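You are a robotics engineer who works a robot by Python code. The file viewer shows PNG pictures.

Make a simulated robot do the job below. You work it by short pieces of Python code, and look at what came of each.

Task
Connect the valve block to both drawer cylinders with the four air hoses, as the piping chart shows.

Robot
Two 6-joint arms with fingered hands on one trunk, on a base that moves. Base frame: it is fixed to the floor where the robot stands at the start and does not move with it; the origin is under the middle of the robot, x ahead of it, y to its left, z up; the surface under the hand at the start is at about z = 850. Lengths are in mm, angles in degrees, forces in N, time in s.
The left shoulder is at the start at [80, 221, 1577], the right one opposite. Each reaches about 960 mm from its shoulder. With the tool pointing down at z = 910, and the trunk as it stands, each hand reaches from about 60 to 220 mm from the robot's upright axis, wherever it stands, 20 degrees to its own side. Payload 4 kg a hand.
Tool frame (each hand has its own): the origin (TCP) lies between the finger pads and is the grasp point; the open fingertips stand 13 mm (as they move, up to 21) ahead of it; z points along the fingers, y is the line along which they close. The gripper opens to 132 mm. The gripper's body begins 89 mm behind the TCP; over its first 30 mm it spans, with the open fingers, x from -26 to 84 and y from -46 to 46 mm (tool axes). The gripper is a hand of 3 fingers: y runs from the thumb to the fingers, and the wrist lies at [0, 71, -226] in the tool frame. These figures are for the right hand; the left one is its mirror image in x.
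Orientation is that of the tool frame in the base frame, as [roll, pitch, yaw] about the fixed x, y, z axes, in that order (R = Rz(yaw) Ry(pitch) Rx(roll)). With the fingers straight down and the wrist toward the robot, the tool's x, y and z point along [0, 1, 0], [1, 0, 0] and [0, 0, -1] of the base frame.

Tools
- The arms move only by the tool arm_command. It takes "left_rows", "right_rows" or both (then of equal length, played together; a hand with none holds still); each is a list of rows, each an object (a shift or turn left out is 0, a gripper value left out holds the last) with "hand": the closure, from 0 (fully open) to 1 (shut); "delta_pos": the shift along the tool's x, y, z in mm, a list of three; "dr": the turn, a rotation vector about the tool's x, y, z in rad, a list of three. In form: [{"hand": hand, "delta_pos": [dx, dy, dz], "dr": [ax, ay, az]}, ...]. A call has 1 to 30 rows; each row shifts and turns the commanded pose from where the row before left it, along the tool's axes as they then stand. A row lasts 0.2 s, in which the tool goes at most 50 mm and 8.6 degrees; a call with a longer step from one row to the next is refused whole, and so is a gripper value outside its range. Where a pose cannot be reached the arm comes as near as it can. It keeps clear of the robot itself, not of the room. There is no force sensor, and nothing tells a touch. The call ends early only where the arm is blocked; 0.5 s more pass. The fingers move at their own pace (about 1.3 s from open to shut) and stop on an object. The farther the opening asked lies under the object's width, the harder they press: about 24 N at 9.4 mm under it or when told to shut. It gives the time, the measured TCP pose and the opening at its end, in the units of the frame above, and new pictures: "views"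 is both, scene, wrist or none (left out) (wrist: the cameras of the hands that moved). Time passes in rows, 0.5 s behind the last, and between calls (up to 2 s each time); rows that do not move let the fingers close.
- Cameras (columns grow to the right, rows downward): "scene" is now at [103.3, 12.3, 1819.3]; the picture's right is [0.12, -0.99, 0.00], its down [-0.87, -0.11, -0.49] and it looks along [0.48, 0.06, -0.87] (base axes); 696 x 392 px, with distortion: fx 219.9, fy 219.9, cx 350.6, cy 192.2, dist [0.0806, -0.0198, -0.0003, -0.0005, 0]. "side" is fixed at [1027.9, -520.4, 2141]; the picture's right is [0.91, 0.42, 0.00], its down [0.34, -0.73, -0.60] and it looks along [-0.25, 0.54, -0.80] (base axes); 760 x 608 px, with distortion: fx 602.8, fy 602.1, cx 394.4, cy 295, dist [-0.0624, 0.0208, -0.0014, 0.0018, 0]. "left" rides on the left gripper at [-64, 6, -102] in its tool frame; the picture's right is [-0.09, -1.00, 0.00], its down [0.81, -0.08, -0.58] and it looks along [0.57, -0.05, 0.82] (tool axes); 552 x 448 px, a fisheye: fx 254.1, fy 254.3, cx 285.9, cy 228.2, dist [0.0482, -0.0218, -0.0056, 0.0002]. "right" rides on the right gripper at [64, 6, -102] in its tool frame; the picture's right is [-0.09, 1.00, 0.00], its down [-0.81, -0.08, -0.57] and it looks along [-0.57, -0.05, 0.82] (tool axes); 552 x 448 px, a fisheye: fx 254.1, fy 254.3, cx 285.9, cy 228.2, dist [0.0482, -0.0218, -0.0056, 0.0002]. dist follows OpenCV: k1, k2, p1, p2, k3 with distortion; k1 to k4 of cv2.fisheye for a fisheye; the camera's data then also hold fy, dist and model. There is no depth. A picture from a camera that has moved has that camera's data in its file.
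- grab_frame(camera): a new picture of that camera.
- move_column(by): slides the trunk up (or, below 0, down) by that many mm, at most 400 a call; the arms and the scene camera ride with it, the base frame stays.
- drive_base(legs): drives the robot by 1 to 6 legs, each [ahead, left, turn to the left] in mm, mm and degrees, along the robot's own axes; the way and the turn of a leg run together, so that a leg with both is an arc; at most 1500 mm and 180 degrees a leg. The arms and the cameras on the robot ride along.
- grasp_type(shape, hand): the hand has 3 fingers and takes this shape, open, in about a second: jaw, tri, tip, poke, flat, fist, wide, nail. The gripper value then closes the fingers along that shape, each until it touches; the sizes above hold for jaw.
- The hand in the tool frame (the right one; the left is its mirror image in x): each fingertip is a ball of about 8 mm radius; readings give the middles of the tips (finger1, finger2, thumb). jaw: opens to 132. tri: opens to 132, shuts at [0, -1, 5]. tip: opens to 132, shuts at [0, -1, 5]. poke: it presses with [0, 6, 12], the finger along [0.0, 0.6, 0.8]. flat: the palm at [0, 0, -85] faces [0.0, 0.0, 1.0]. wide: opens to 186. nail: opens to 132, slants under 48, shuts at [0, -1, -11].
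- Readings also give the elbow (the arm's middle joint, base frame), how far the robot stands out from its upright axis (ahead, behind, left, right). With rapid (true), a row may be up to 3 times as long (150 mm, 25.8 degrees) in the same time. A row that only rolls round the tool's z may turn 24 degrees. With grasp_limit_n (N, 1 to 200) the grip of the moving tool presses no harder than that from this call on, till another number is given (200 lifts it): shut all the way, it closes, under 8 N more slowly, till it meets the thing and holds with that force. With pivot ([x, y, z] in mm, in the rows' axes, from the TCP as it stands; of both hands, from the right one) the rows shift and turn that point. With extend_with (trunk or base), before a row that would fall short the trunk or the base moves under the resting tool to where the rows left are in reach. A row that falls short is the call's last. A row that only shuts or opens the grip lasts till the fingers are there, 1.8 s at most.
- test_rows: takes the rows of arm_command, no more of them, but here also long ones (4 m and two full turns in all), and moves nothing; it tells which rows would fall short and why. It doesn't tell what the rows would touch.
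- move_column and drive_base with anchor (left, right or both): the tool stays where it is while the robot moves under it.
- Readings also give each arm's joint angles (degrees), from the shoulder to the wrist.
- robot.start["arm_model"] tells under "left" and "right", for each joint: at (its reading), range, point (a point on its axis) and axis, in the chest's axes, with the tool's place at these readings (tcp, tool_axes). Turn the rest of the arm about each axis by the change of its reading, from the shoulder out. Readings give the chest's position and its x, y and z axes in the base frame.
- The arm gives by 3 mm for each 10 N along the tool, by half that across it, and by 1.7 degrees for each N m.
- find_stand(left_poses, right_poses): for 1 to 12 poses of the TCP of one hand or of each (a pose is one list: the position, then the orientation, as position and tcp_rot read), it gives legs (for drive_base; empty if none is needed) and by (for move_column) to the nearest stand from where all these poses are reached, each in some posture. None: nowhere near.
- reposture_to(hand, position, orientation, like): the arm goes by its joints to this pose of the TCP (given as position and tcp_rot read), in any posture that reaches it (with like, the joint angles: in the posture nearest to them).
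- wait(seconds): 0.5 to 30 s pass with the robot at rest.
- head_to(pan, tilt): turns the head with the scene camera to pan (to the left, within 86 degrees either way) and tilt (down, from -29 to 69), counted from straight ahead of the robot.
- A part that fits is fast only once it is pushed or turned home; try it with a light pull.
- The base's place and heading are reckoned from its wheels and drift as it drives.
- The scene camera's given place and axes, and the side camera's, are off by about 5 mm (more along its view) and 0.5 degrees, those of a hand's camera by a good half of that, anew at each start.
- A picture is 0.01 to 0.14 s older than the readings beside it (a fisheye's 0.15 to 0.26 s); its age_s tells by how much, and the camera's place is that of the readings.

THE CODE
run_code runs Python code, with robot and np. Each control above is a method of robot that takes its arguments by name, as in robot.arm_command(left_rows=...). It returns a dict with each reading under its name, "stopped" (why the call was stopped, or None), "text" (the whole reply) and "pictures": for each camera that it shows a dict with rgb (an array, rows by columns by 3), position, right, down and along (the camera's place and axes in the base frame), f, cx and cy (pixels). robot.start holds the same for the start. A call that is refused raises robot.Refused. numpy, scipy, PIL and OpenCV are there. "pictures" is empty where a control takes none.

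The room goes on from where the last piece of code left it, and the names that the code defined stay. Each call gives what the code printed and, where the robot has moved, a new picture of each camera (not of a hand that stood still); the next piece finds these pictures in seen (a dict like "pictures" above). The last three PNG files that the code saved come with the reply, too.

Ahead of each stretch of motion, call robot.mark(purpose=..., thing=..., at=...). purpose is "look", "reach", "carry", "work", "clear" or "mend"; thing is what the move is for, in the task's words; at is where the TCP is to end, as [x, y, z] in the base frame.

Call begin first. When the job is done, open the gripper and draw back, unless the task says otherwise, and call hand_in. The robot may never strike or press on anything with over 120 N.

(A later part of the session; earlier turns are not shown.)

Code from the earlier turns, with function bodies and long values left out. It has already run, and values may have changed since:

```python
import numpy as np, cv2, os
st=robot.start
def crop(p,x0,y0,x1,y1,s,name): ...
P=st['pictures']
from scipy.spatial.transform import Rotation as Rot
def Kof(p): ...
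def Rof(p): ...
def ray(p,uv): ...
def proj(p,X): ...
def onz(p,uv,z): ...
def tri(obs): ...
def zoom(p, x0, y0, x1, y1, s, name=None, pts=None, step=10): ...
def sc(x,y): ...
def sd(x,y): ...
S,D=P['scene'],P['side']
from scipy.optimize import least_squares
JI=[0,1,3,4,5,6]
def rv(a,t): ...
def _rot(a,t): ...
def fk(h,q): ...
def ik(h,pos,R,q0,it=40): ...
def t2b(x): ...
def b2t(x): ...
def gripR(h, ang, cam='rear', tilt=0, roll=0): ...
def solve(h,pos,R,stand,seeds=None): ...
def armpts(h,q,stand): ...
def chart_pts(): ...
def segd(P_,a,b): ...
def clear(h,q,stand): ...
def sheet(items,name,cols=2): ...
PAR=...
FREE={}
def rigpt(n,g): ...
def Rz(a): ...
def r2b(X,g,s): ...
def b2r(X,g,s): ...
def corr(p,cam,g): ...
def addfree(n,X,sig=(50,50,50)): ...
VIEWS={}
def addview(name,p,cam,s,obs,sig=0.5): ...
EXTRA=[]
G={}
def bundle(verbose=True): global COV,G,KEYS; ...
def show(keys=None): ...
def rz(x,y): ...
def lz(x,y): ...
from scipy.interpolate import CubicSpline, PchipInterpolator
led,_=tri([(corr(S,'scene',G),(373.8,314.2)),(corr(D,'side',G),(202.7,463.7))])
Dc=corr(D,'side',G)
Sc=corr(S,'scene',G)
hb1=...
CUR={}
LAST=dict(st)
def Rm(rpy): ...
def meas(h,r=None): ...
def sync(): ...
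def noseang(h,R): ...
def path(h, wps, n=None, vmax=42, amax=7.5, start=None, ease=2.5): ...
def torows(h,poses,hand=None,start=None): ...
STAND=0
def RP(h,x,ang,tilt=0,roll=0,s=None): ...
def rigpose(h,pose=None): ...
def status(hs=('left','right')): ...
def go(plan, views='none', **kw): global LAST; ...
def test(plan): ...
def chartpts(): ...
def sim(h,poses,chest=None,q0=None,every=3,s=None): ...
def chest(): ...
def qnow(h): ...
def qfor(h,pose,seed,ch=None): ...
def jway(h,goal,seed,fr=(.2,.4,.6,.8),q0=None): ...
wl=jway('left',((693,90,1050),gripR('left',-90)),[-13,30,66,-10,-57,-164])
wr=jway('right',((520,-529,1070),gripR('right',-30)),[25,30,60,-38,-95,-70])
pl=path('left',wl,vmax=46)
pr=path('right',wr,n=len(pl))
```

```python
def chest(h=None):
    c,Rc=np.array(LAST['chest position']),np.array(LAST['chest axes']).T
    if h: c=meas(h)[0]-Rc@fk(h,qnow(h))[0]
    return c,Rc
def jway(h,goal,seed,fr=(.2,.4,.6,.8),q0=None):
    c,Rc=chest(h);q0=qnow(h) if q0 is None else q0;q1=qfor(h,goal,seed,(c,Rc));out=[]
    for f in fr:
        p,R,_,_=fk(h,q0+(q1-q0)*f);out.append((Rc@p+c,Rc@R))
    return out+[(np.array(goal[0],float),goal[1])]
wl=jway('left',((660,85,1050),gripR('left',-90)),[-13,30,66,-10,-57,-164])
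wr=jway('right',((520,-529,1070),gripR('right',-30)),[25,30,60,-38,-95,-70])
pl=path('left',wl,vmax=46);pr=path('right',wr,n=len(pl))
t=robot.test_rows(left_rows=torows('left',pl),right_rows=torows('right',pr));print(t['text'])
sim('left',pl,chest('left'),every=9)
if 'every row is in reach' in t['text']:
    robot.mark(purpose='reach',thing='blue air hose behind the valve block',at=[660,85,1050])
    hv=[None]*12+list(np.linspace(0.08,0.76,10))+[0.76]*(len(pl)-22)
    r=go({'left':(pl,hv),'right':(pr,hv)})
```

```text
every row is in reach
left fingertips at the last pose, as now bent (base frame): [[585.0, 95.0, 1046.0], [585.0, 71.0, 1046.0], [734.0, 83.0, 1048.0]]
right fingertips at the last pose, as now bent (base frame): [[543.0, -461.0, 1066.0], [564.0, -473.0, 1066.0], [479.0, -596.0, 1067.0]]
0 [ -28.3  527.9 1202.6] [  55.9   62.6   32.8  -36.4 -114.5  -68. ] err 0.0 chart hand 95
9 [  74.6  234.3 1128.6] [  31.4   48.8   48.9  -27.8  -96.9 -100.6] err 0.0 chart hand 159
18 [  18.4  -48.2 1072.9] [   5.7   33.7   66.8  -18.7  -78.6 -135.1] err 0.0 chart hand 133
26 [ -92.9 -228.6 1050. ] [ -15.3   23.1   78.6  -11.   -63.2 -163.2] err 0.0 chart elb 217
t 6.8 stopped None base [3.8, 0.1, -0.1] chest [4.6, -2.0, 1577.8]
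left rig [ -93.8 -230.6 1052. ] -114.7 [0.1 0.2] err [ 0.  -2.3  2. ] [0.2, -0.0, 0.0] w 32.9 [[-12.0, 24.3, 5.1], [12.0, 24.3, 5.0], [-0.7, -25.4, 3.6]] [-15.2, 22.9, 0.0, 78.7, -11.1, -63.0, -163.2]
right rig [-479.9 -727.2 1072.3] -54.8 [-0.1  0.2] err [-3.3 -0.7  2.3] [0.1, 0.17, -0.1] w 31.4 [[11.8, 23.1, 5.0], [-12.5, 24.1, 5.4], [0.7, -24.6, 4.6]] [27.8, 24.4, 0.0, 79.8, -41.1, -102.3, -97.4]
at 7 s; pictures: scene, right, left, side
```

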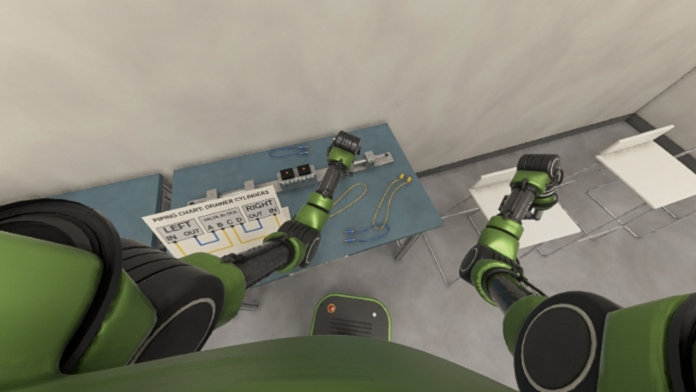

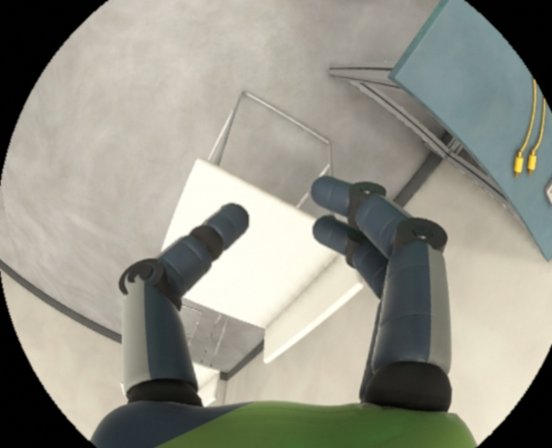

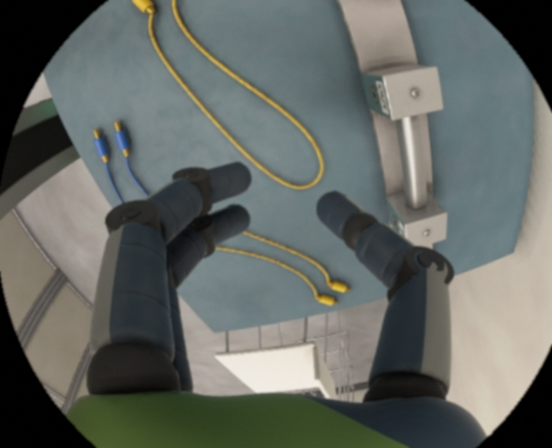

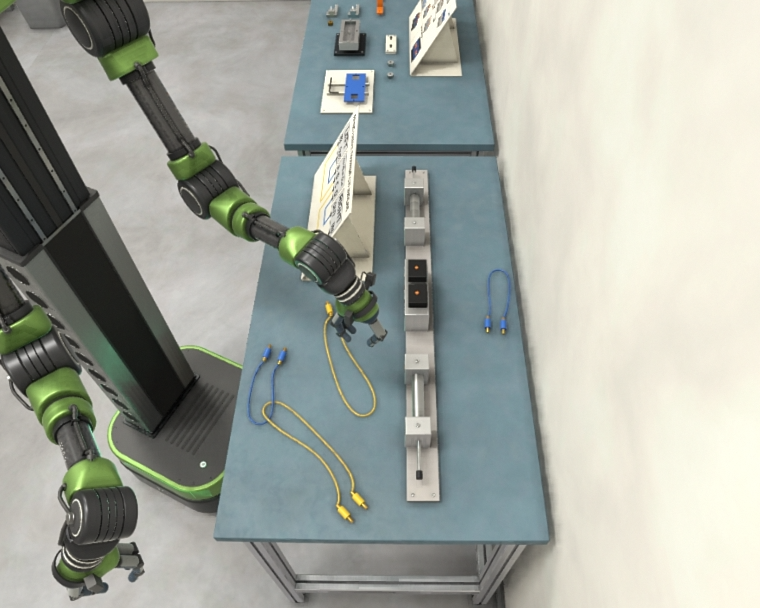

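```python
P1=dict(seen);M1={h:meas(h) for h in('left','right')};L1=dict(LAST)
def tips_px(h,p,r):
    pos,R=meas(h,r);return proj(corr(p,h,G),pos+np.array(r[h+'_fingertips'])@R.T)
zoom(P1['right'],100,160,470,420,4,'a.png',pts=tips_px('right',P1['right'],L1),step=20)
zoom(P1['left'],80,140,470,420,4,'b.png',pts=tips_px('left',P1['left'],L1),step=20)
sheet([(P1['left'],350,55,450,135,9),(P1['left'],370,185,470,265,9),(P1['scene'],135,180,295,275,5.6),(P1['side'],300,250,420,350,7.2)],'c.png')
```

```text
at 7 s; pictures: a.png, b.png, c.png
```

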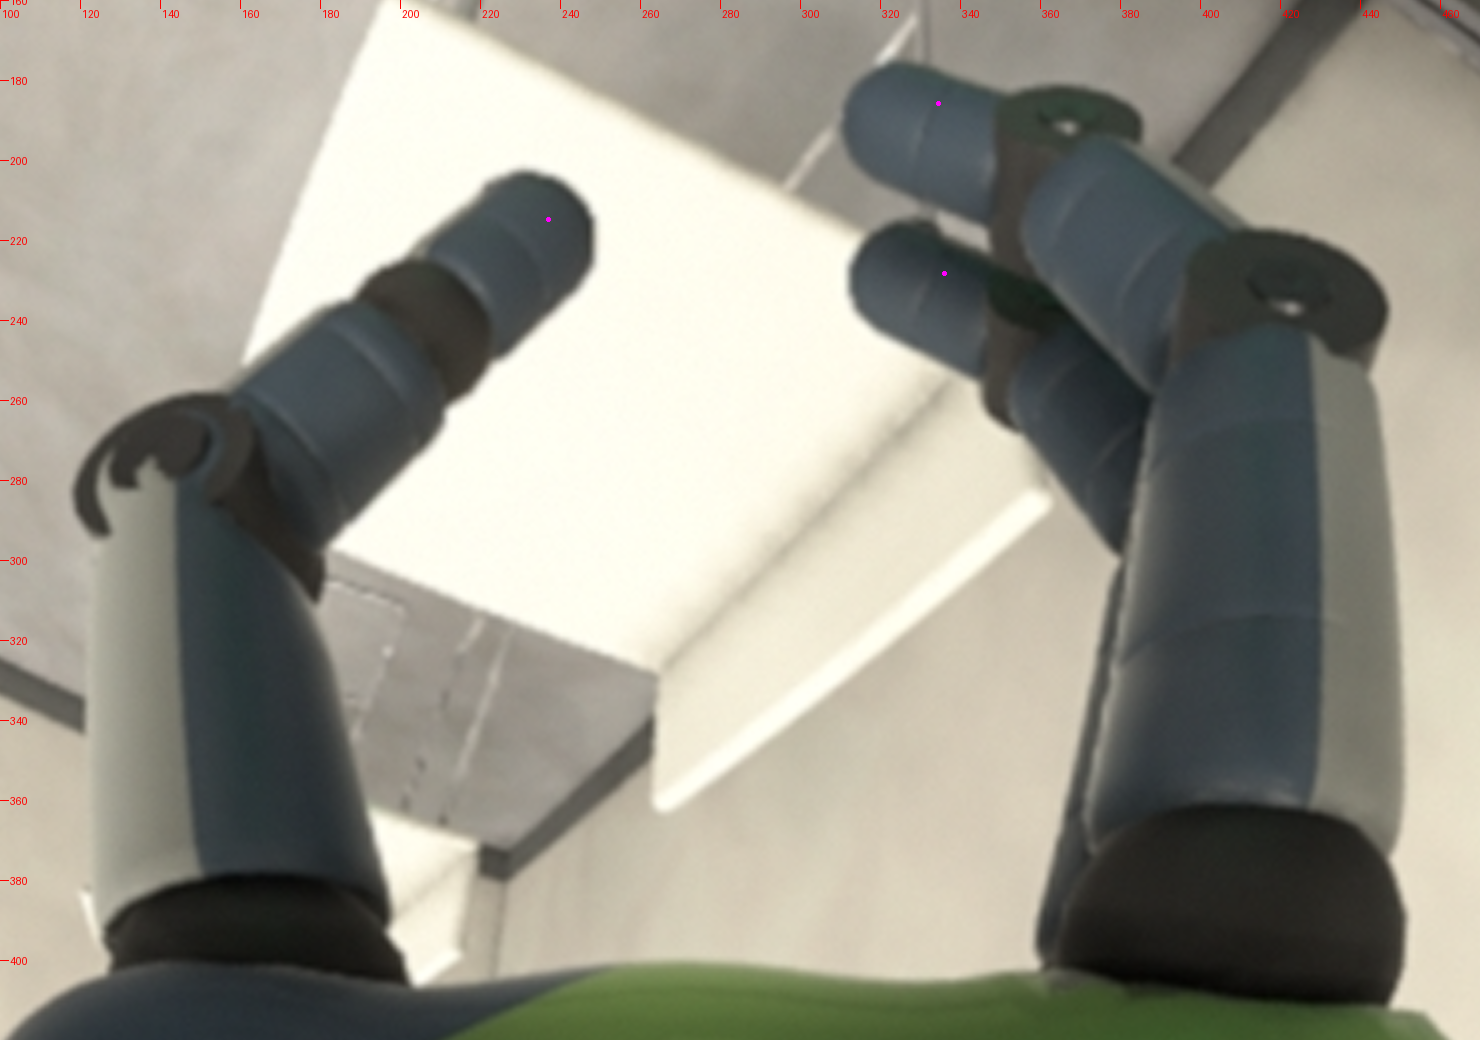

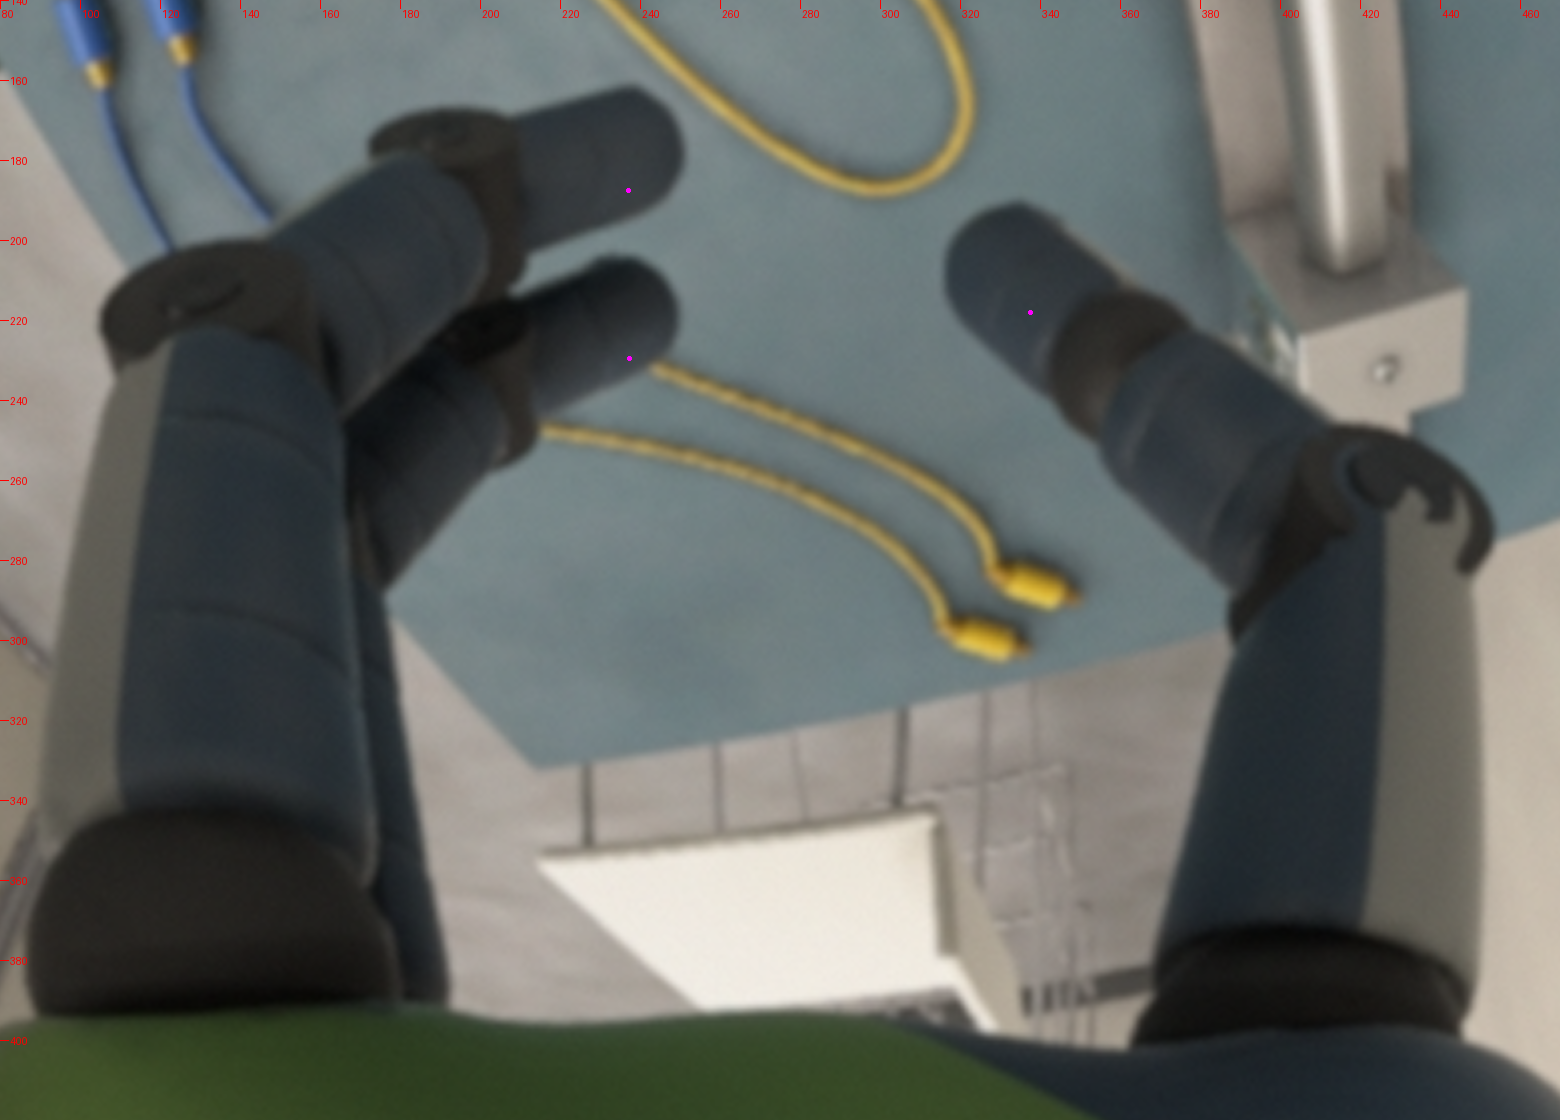

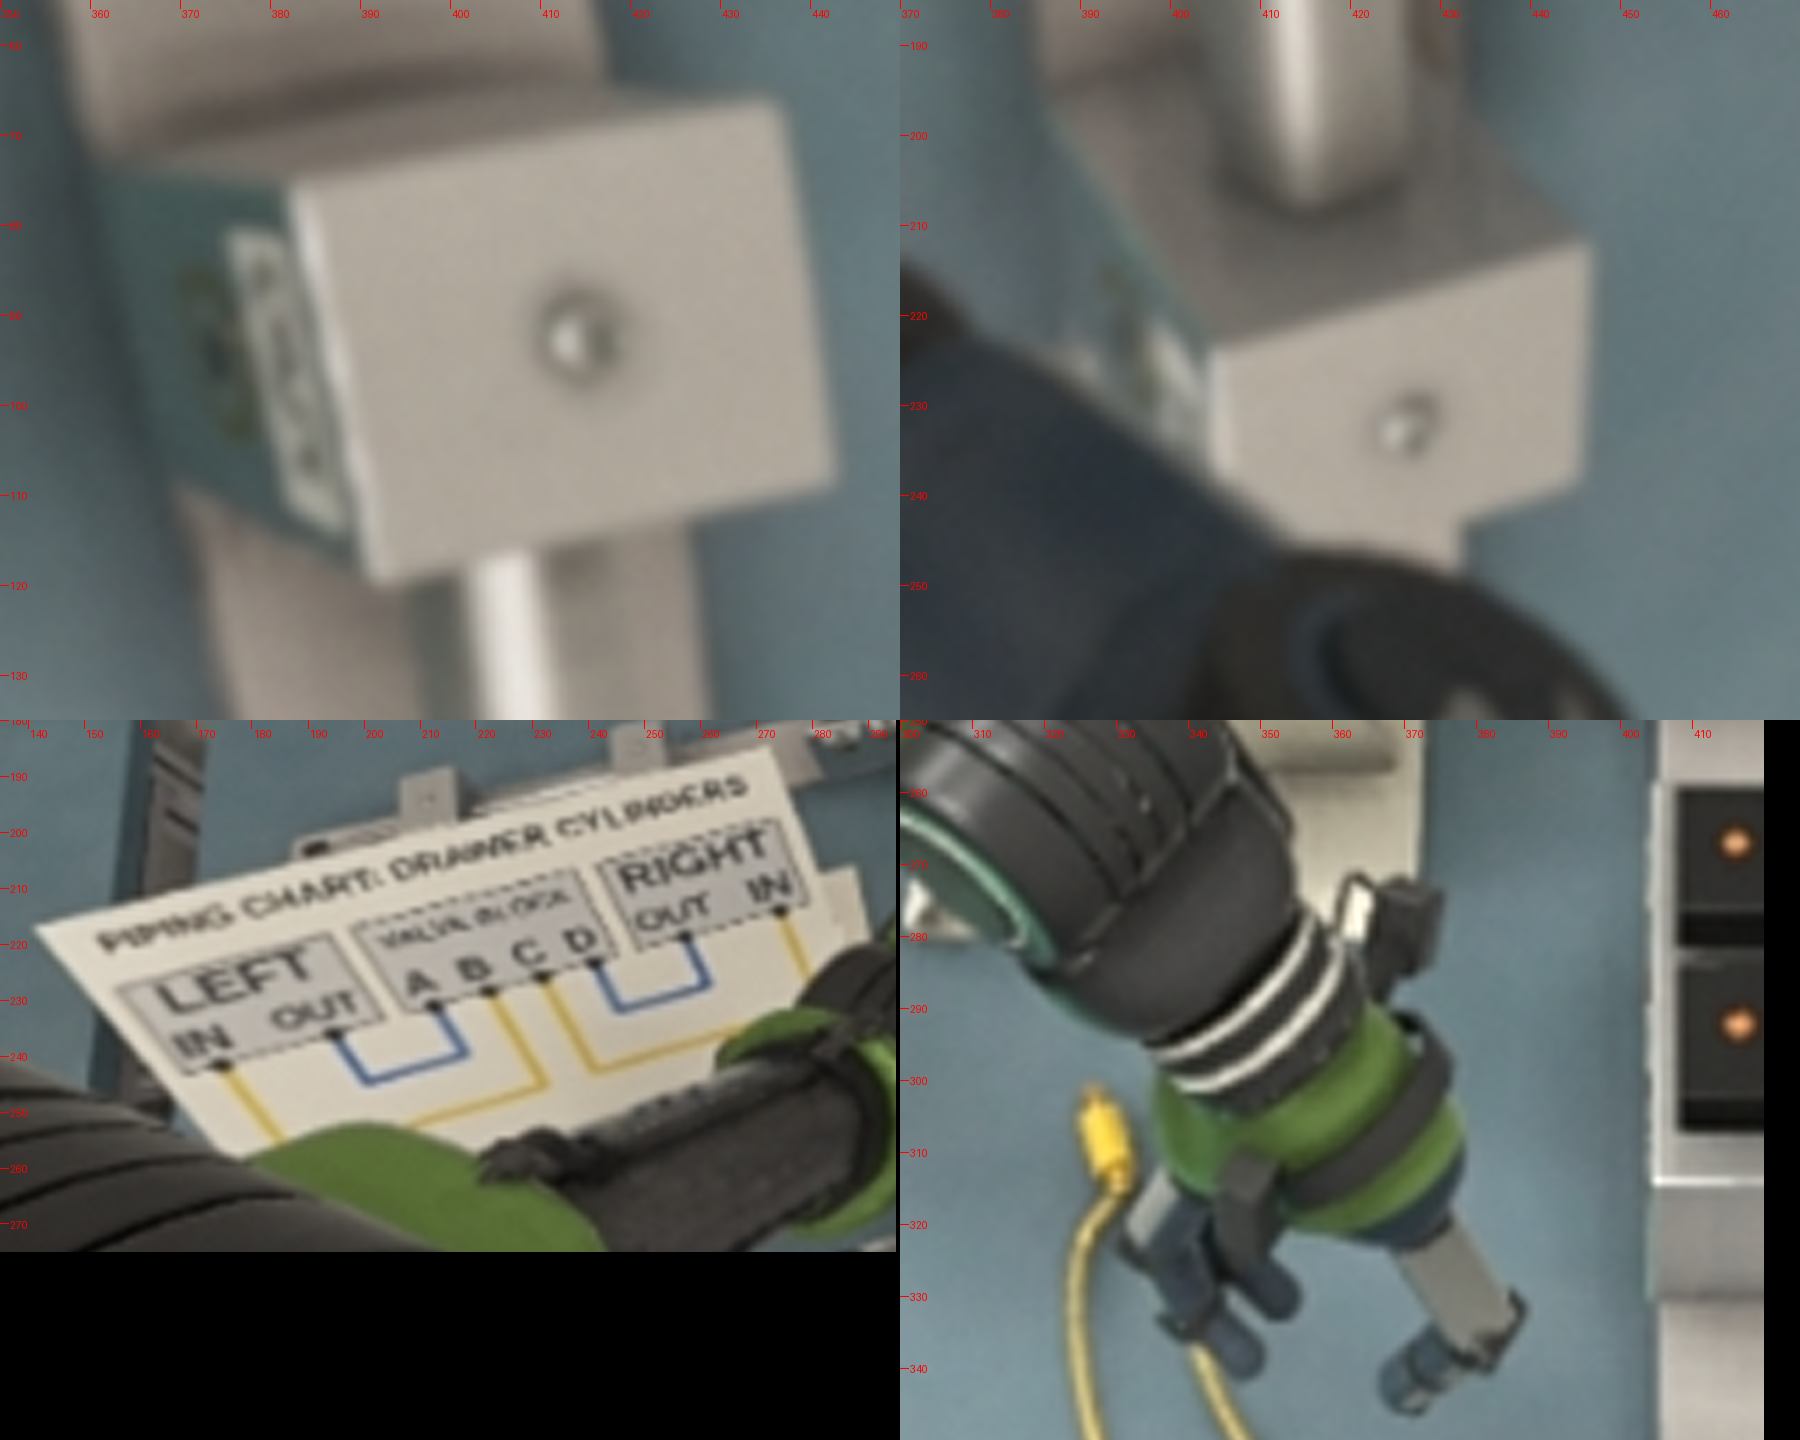

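```python
def cz(x,y,x0,y0,s): return (x0+x/s,y0+y/s)
def q4(x,y): return cz(x,y,80,140,4)
addview('left1',P1['left'],'left',0,{'Ro.fl':cz(288,185,350,55,9),'Ro.bl':cz(782,97,350,55,9),'Ro.br':cz(840,487,350,55,9),'Ro.fr':cz(367,590,350,55,9),'Ro.s':cz(582,338,350,55,9),'Ro.port':cz(220,355,350,55,9),
 'Ri.fl':cz(305,350,370,185,9),'Ri.bl':cz(694,238,370,185,9),'Ri.br':cz(685,483,370,185,9),'Ri.s':cz(512,426,370,185,9),'y2a':q4(1035,586),'y2b':q4(984,638),'T.fr':q4(536,771)},0.5)
bundle();show(['zt','left','right','x0','y0','a0','ph','hb'])
def camtool(h,p,pose,g=None):
    pc=corr(p,h,g or G);pos,R=pose;q=dict(pc)
    q['position']=(pc['position']-pos)@R
    for k in('right','down','along'): q[k]=pc[k]@R
    return q
def onplane(p,uv,ax,val):
    d=np.atleast_2d(ray(p,uv));t=(val-p['position'][ax])/d[:,ax];return np.squeeze(p['position']+d*t[:,None])
ct=camtool('right',P1['right'],M1['right']);print(ct['position'])
for n,uv,x in[('f1 tip',(325.3,190.3),12),('f2 tip',(326.3,229.3),-12),('th tip',(234,217.5),0),('f1 dip',(366.5,188),21),('f1 pip',(422,232),23),('th ip',(140,273),11),('th dip',(206,242),0)]: print(n,onplane(ct,uv,0,x))
ct=camtool('left',P1['left'],M1['left']);print(ct['position'])
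for n,uv,x in[('f1 tip',(236,177),-12),('f2 tip',(235.5,218.5),12),('th tip',(331,206),0),('f1 dip',q4(447,135),-21),('f1 pip',q4(200,295),-23),('th ip',q4(1400,480),-11),('th dip',q4(1115,365),0)]: print(n,onplane(ct,uv,0,x))
```

```text
side0 rms 0.26 {'V.br': (np.float64(-1.0), np.float64(-0.0)), 'V.brb': (np.float64(-1.4), np.float64(0.6))}
scene0 rms 0.28 {'T.fr': (np.float64(0.7), np.float64(-0.8))}
right0 rms 0.36 {'Ri.flb': (np.float64(-1.2), np.float64(-0.0))}
left0 rms 0.25 {}
left1 rms 0.27 {}
zt=845.36(3.61)  hb=84.24(0.93)  ph=50.67(1.40)  x0=649.93(0.74)  y0=334.34(0.75)  a0=24.64(0.15)  left_t0=0.56(1.24)  left_r0=-0.00(0.16)  left_t1=2.70(1.84)  left_r1=-0.15(0.17)  left_t2=4.04(2.65)  left_r2=-0.01(0.16)  right_t0=1.05(1.54)  right_r0=0.22(0.17)  right_t1=-1.69(1.93)  right_r1=-0.11(0.16)  right_t2=-1.19(2.82)  right_r2=0.07(0.14)
[  65.9    6.3 -100.5]
f1 tip [12.  19.3  5.4]
f2 tip [-12.   19.9   7.7]
th tip [  0.  -26.8   7.4]
f1 dip [ 21.   33.6 -12.6]
f1 pip [ 23.   41.6 -46. ]
th ip [ 11.  -52.1 -42.7]
th dip [  0.  -36.9 -11.8]
[-61.9   6.5 -99.9]
f1 tip [-12.   25.8  10.1]
f2 tip [12.  26.4 10.7]
th tip [ -0.  -22.1  11.1]
f1 dip [-21.   40.6  -9. ]
f1 pip [-23.   49.1 -43.3]
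th ip [-11.  -49.5 -39.9]
th dip [  0.  -32.   -9.5]
at 7 s; pictures: none, as the robot has not moved
```

```python
def fitcircle(p,c0,r0,a0,a1,n=25):
    g=cv2.GaussianBlur(np.asarray(p['rgb']).astype(np.float32),(0,0),0.6);pts=[]
    for a in np.radians(np.linspace(a0,a1,n)):
        rr=np.arange(r0-4,r0+4,0.1);x=(c0[0]+rr*np.cos(a)).astype(np.float32);y=(c0[1]+rr*np.sin(a)).astype(np.float32)
        v=cv2.remap(g,x[None],y[None],cv2.INTER_CUBIC)[0];v=(v/255)**2.2
        d=np.linalg.norm(v[8:]-v[:-8],axis=1);k=d.argmax()+4;pts.append((x[k],y[k]))
    pts=np.array(pts);o=least_squares(lambda z:np.hypot(*(pts-z[:2]).T)-z[2],[*c0,r0],loss='soft_l1',f_scale=.3)
    return o.x
for nm,p,c,r_,a in[('r f1',P1['right'],(325.3,190.3),14.5,(110,280)),('r f2',P1['right'],(326.3,229.3),13.7,(120,270)),('r th',P1['right'],(234,217.5),14.5,(-120,45)),
  ('l f1',P1['left'],(236,177),14.7,(-100,70)),('l f2',P1['left'],(235.5,218.5),14,(-100,55)),('l th',P1['left'],(331,206),15,(135,295))]: print(nm,fitcircle(p,c,r_,*a))
TIPS={'right':(camtool('right',P1['right'],M1['right'],{k:0 for k in G}),[(325.3,190.3),(326.3,229.3),(234,217.5)],[(12,23.6,5),(-12,23.6,5),(0,-24.6,4)]),
      'left':(camtool('left',P1['left'],M1['left'],{k:0 for k in G}),[(236,177),(235.5,218.5),(331,206)],[(-12,24.3,5),(12,24.3,5),(0,-25.3,4)])}
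PAR['dtip']=(0,1.5)
def tipres(g):
    r=[]
    for h,(c,uv,X) in TIPS.items():
        X=np.array(X,float)+g['dtip']*np.array([[0,-.62,.79],[0,-.62,.79],[0,.47,.88]])
        r.append((proj(corr(c,h,g),X)-uv).ravel()/1.0)
    return np.concatenate(r)
EXTRA.append(tipres)
bundle();show(['zt','left','right','x0','y0','a0','ph','hb','dtip','b1']);print(tipres(G))
```

```text
r f1 [326.1 191.1  16.2]
r f2 [327.3 230.   15.5]
r th [231.5 220.   17.7]
l f1 [234.5 177.8  16.9]
l f2 [234.2 219.1  15.7]
l th [333.6 208.2  18. ]
side0 rms 0.26 {'V.br': (np.float64(-1.0), np.float64(-0.0)), 'V.brb': (np.float64(-1.4), np.float64(0.6))}
scene0 rms 0.28 {'T.fr': (np.float64(0.7), np.float64(-0.9))}
right0 rms 0.37 {'Ri.flb': (np.float64(-1.3), np.float64(-0.1))}
left0 rms 0.25 {}
left1 rms 0.26 {}
zt=849.24(2.74)  hb=84.48(0.87)  ph=50.87(1.38)  x0=650.73(0.51)  y0=334.99(0.59)  a0=24.89(0.08)  left_t0=3.10(0.49)  left_r0=0.13(0.12)  left_t1=5.77(0.62)  left_r1=-0.14(0.14)  left_t2=0.59(2.00)  left_r2=-0.35(0.09)  right_t0=3.67(0.45)  right_r0=0.12(0.16)  right_t1=-1.14(0.60)  right_r1=0.00(0.13)  right_t2=-4.82(2.15)  right_r2=-0.10(0.09)  b1a_u=253.38(1.31)  b1a_v=-63.42(1.52)  b1a_z=858.37(2.91)  b1b_u=213.41(1.23)  b1b_v=-59.80(1.45)  b1b_z=858.29(2.90)  dtip=1.23(0.64)
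[ 0.1 -1.4 -0.5  0.1  0.5  0.6 -0.2 -0.7  0.4  0.   0.7  1.8]
at 7 s; pictures: none, as the robot has not moved
```

```python
TIPS['right']=(TIPS['right'][0],[(326.1,191.1),(327.3,230.0),(231.5,220.0)],TIPS['right'][2])
TIPS['left']=(TIPS['left'][0],[(234.5,177.8),(234.2,219.1),(333.6,208.2)],TIPS['left'][2])
bundle(False);show(['zt','left','right','x0','y0','a0','ph','hb','dtip']);print(tipres(G))
def legto(u,v,hd=0):
    x,y,a=LAST['robot x, y, heading'];tg=r2b((u,v,0),G,STAND);th=np.radians(G[f'a{STAND}']+hd-a)
    d=(Rz(a).T@(tg-np.array([x,y,0])))[:2]
    V=np.eye(2) if abs(th)<1e-4 else np.array([[np.sin(th),-(1-np.cos(th))],[1-np.cos(th),np.sin(th)]])/th
    return [float(round(z,1)) for z in (*np.linalg.solve(V,d),np.degrees(th))]
leg=legto(-445,-150);print(leg)
robot.mark(purpose='reach',thing='blue air hose behind the valve block',at=[float(x) for x in r2b((215,-65,1052),G,0)])
LAST=robot.drive_base(legs=[leg]);sync();status()
print(b2r([*LAST['robot x, y, heading'][:2],0],G,0))
```

```text
zt=848.41(2.68)  hb=84.64(0.87)  ph=51.01(1.38)  x0=650.78(0.51)  y0=334.89(0.58)  a0=24.89(0.08)  left_t0=2.67(0.47)  left_r0=0.15(0.12)  left_t1=5.68(0.60)  left_r1=-0.08(0.14)  left_t2=1.05(1.96)  left_r2=-0.32(0.09)  right_t0=4.22(0.45)  right_r0=0.10(0.15)  right_t1=-1.43(0.60)  right_r1=-0.05(0.13)  right_t2=-4.15(2.10)  right_r2=-0.12(0.09)  dtip=0.05(0.63)
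[ 0.5 -1.2 -0.5  0.8  0.5 -0.2 -0.2 -0.7  0.4  0.6  0.2  1. ]
[304.1, -55.0, 25.0]
t 9.9 stopped None base [304.3, 13.5, 25.6] chest [313.0, 14.3, 1578.3]
left rig [ 211.4  -57.8 1050.7] -89.39 [-0.1  0.2] err [0. 0. 0.] [0.0, 0.0, 0.0] w 32.9 [[-12.0, 24.3, 5.1], [12.0, 24.3, 5.0], [-0.7, -25.4, 3.6]] [-15.2, 23.0, 0.0, 78.6, -11.1, -63.0, -163.2]
right rig [  75.  -673.4 1071.3] -29.69 [-0.2  0.1] err [0. 0. 0.] [0.0, 0.0, 0.0] w 31.4 [[12.1, 23.7, 4.3], [-12.5, 24.1, 5.4], [0.7, -24.6, 4.6]] [27.8, 24.4, 0.0, 79.6, -41.1, -102.3, -97.3]
[-449.6 -145.7    0. ]
at 10 s; pictures: scene, right, left, side
```

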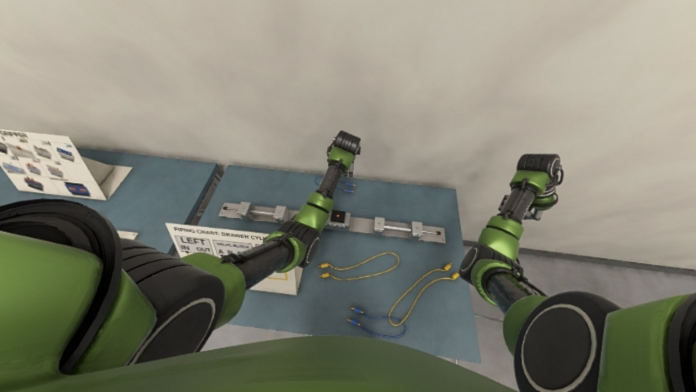

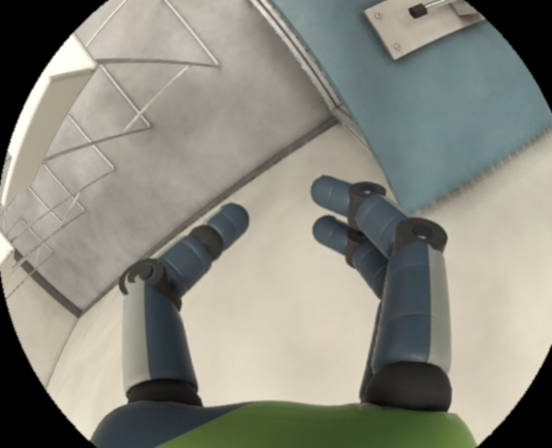

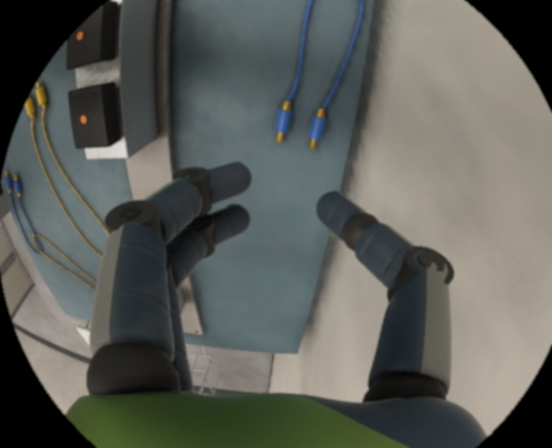

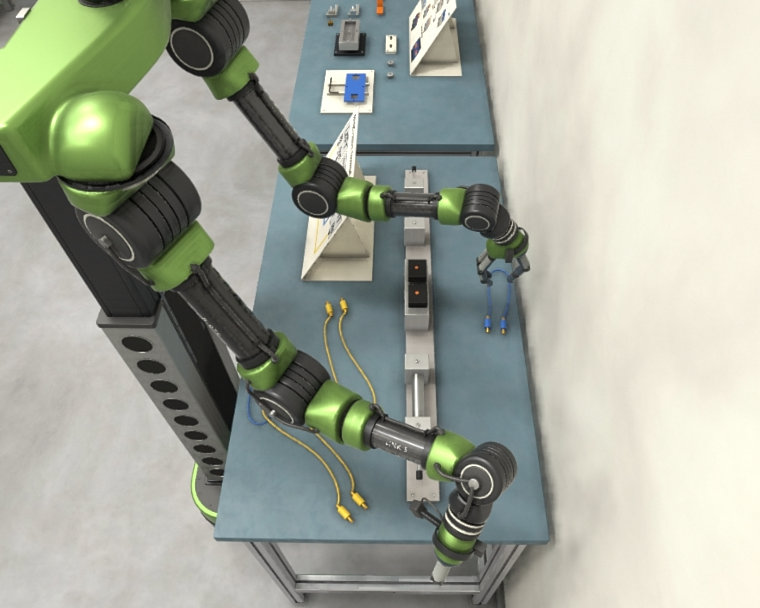

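```python
P2=dict(seen);L2=dict(LAST)
for k in('x','y','a'): PAR[k+'1']=(G[k+'0'],{'x':20,'y':20,'a':2}[k]);G[k+'1']=G[k+'0']
STAND=1
def pr_(p,cam,names,s=None): return np.atleast_2d(proj(corr(p,cam,G),r2b([rigpt(n,G) for n in names],G,STAND if s is None else s)))
nm=['orL','orR','V.br','V.brb','V.fr','b1a','b1b','P.br','T.br','y1a','b2a','b2b'];print(dict(zip(nm,pr_(P2['left'],'left',nm))))
sheet([(P2['left'],260,85,340,165,11,10),(P2['left'],60,90,140,170,11,10),(P2['left'],20,20,100,100,11,10),(P2['left'],180,310,320,370,6.2,10)],'a.png')
zoom(P2['right'],350,0,490,70,10,'b.png',pts=pr_(P2['right'],'right',['P.fr','P.br']))
zoom(P2['scene'],300,170,490,370,7,'c.png',pts=pr_(P2['scene'],'scene',['Ri.s','Ro.s','orR','y2a','y2b','b2a','b2b','y1a','b1a','b1b','T.fr','T.br','P.fr','P.br']))
```

```text
{'orL': array([84.5, 38.5]), 'orR': array([ 88.1, 122.5]), 'V.br': array([128.7, 162.9]), 'V.brb': array([158.6, 141.8]), 'V.fr': array([ 89.1, 162.8]), 'b1a': array([319.3, 131.4]), 'b1b': array([285.7, 124.3]), 'P.br': array([203.3, 336.1]), 'T.br': array([296.6, 355.5]), 'y1a': array([42.3, 96.7]), 'b2a': array([ 18.6, 186.3]), 'b2b': array([  9.2, 182.6])}
at 10 s; pictures: a.png, b.png, c.png
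```

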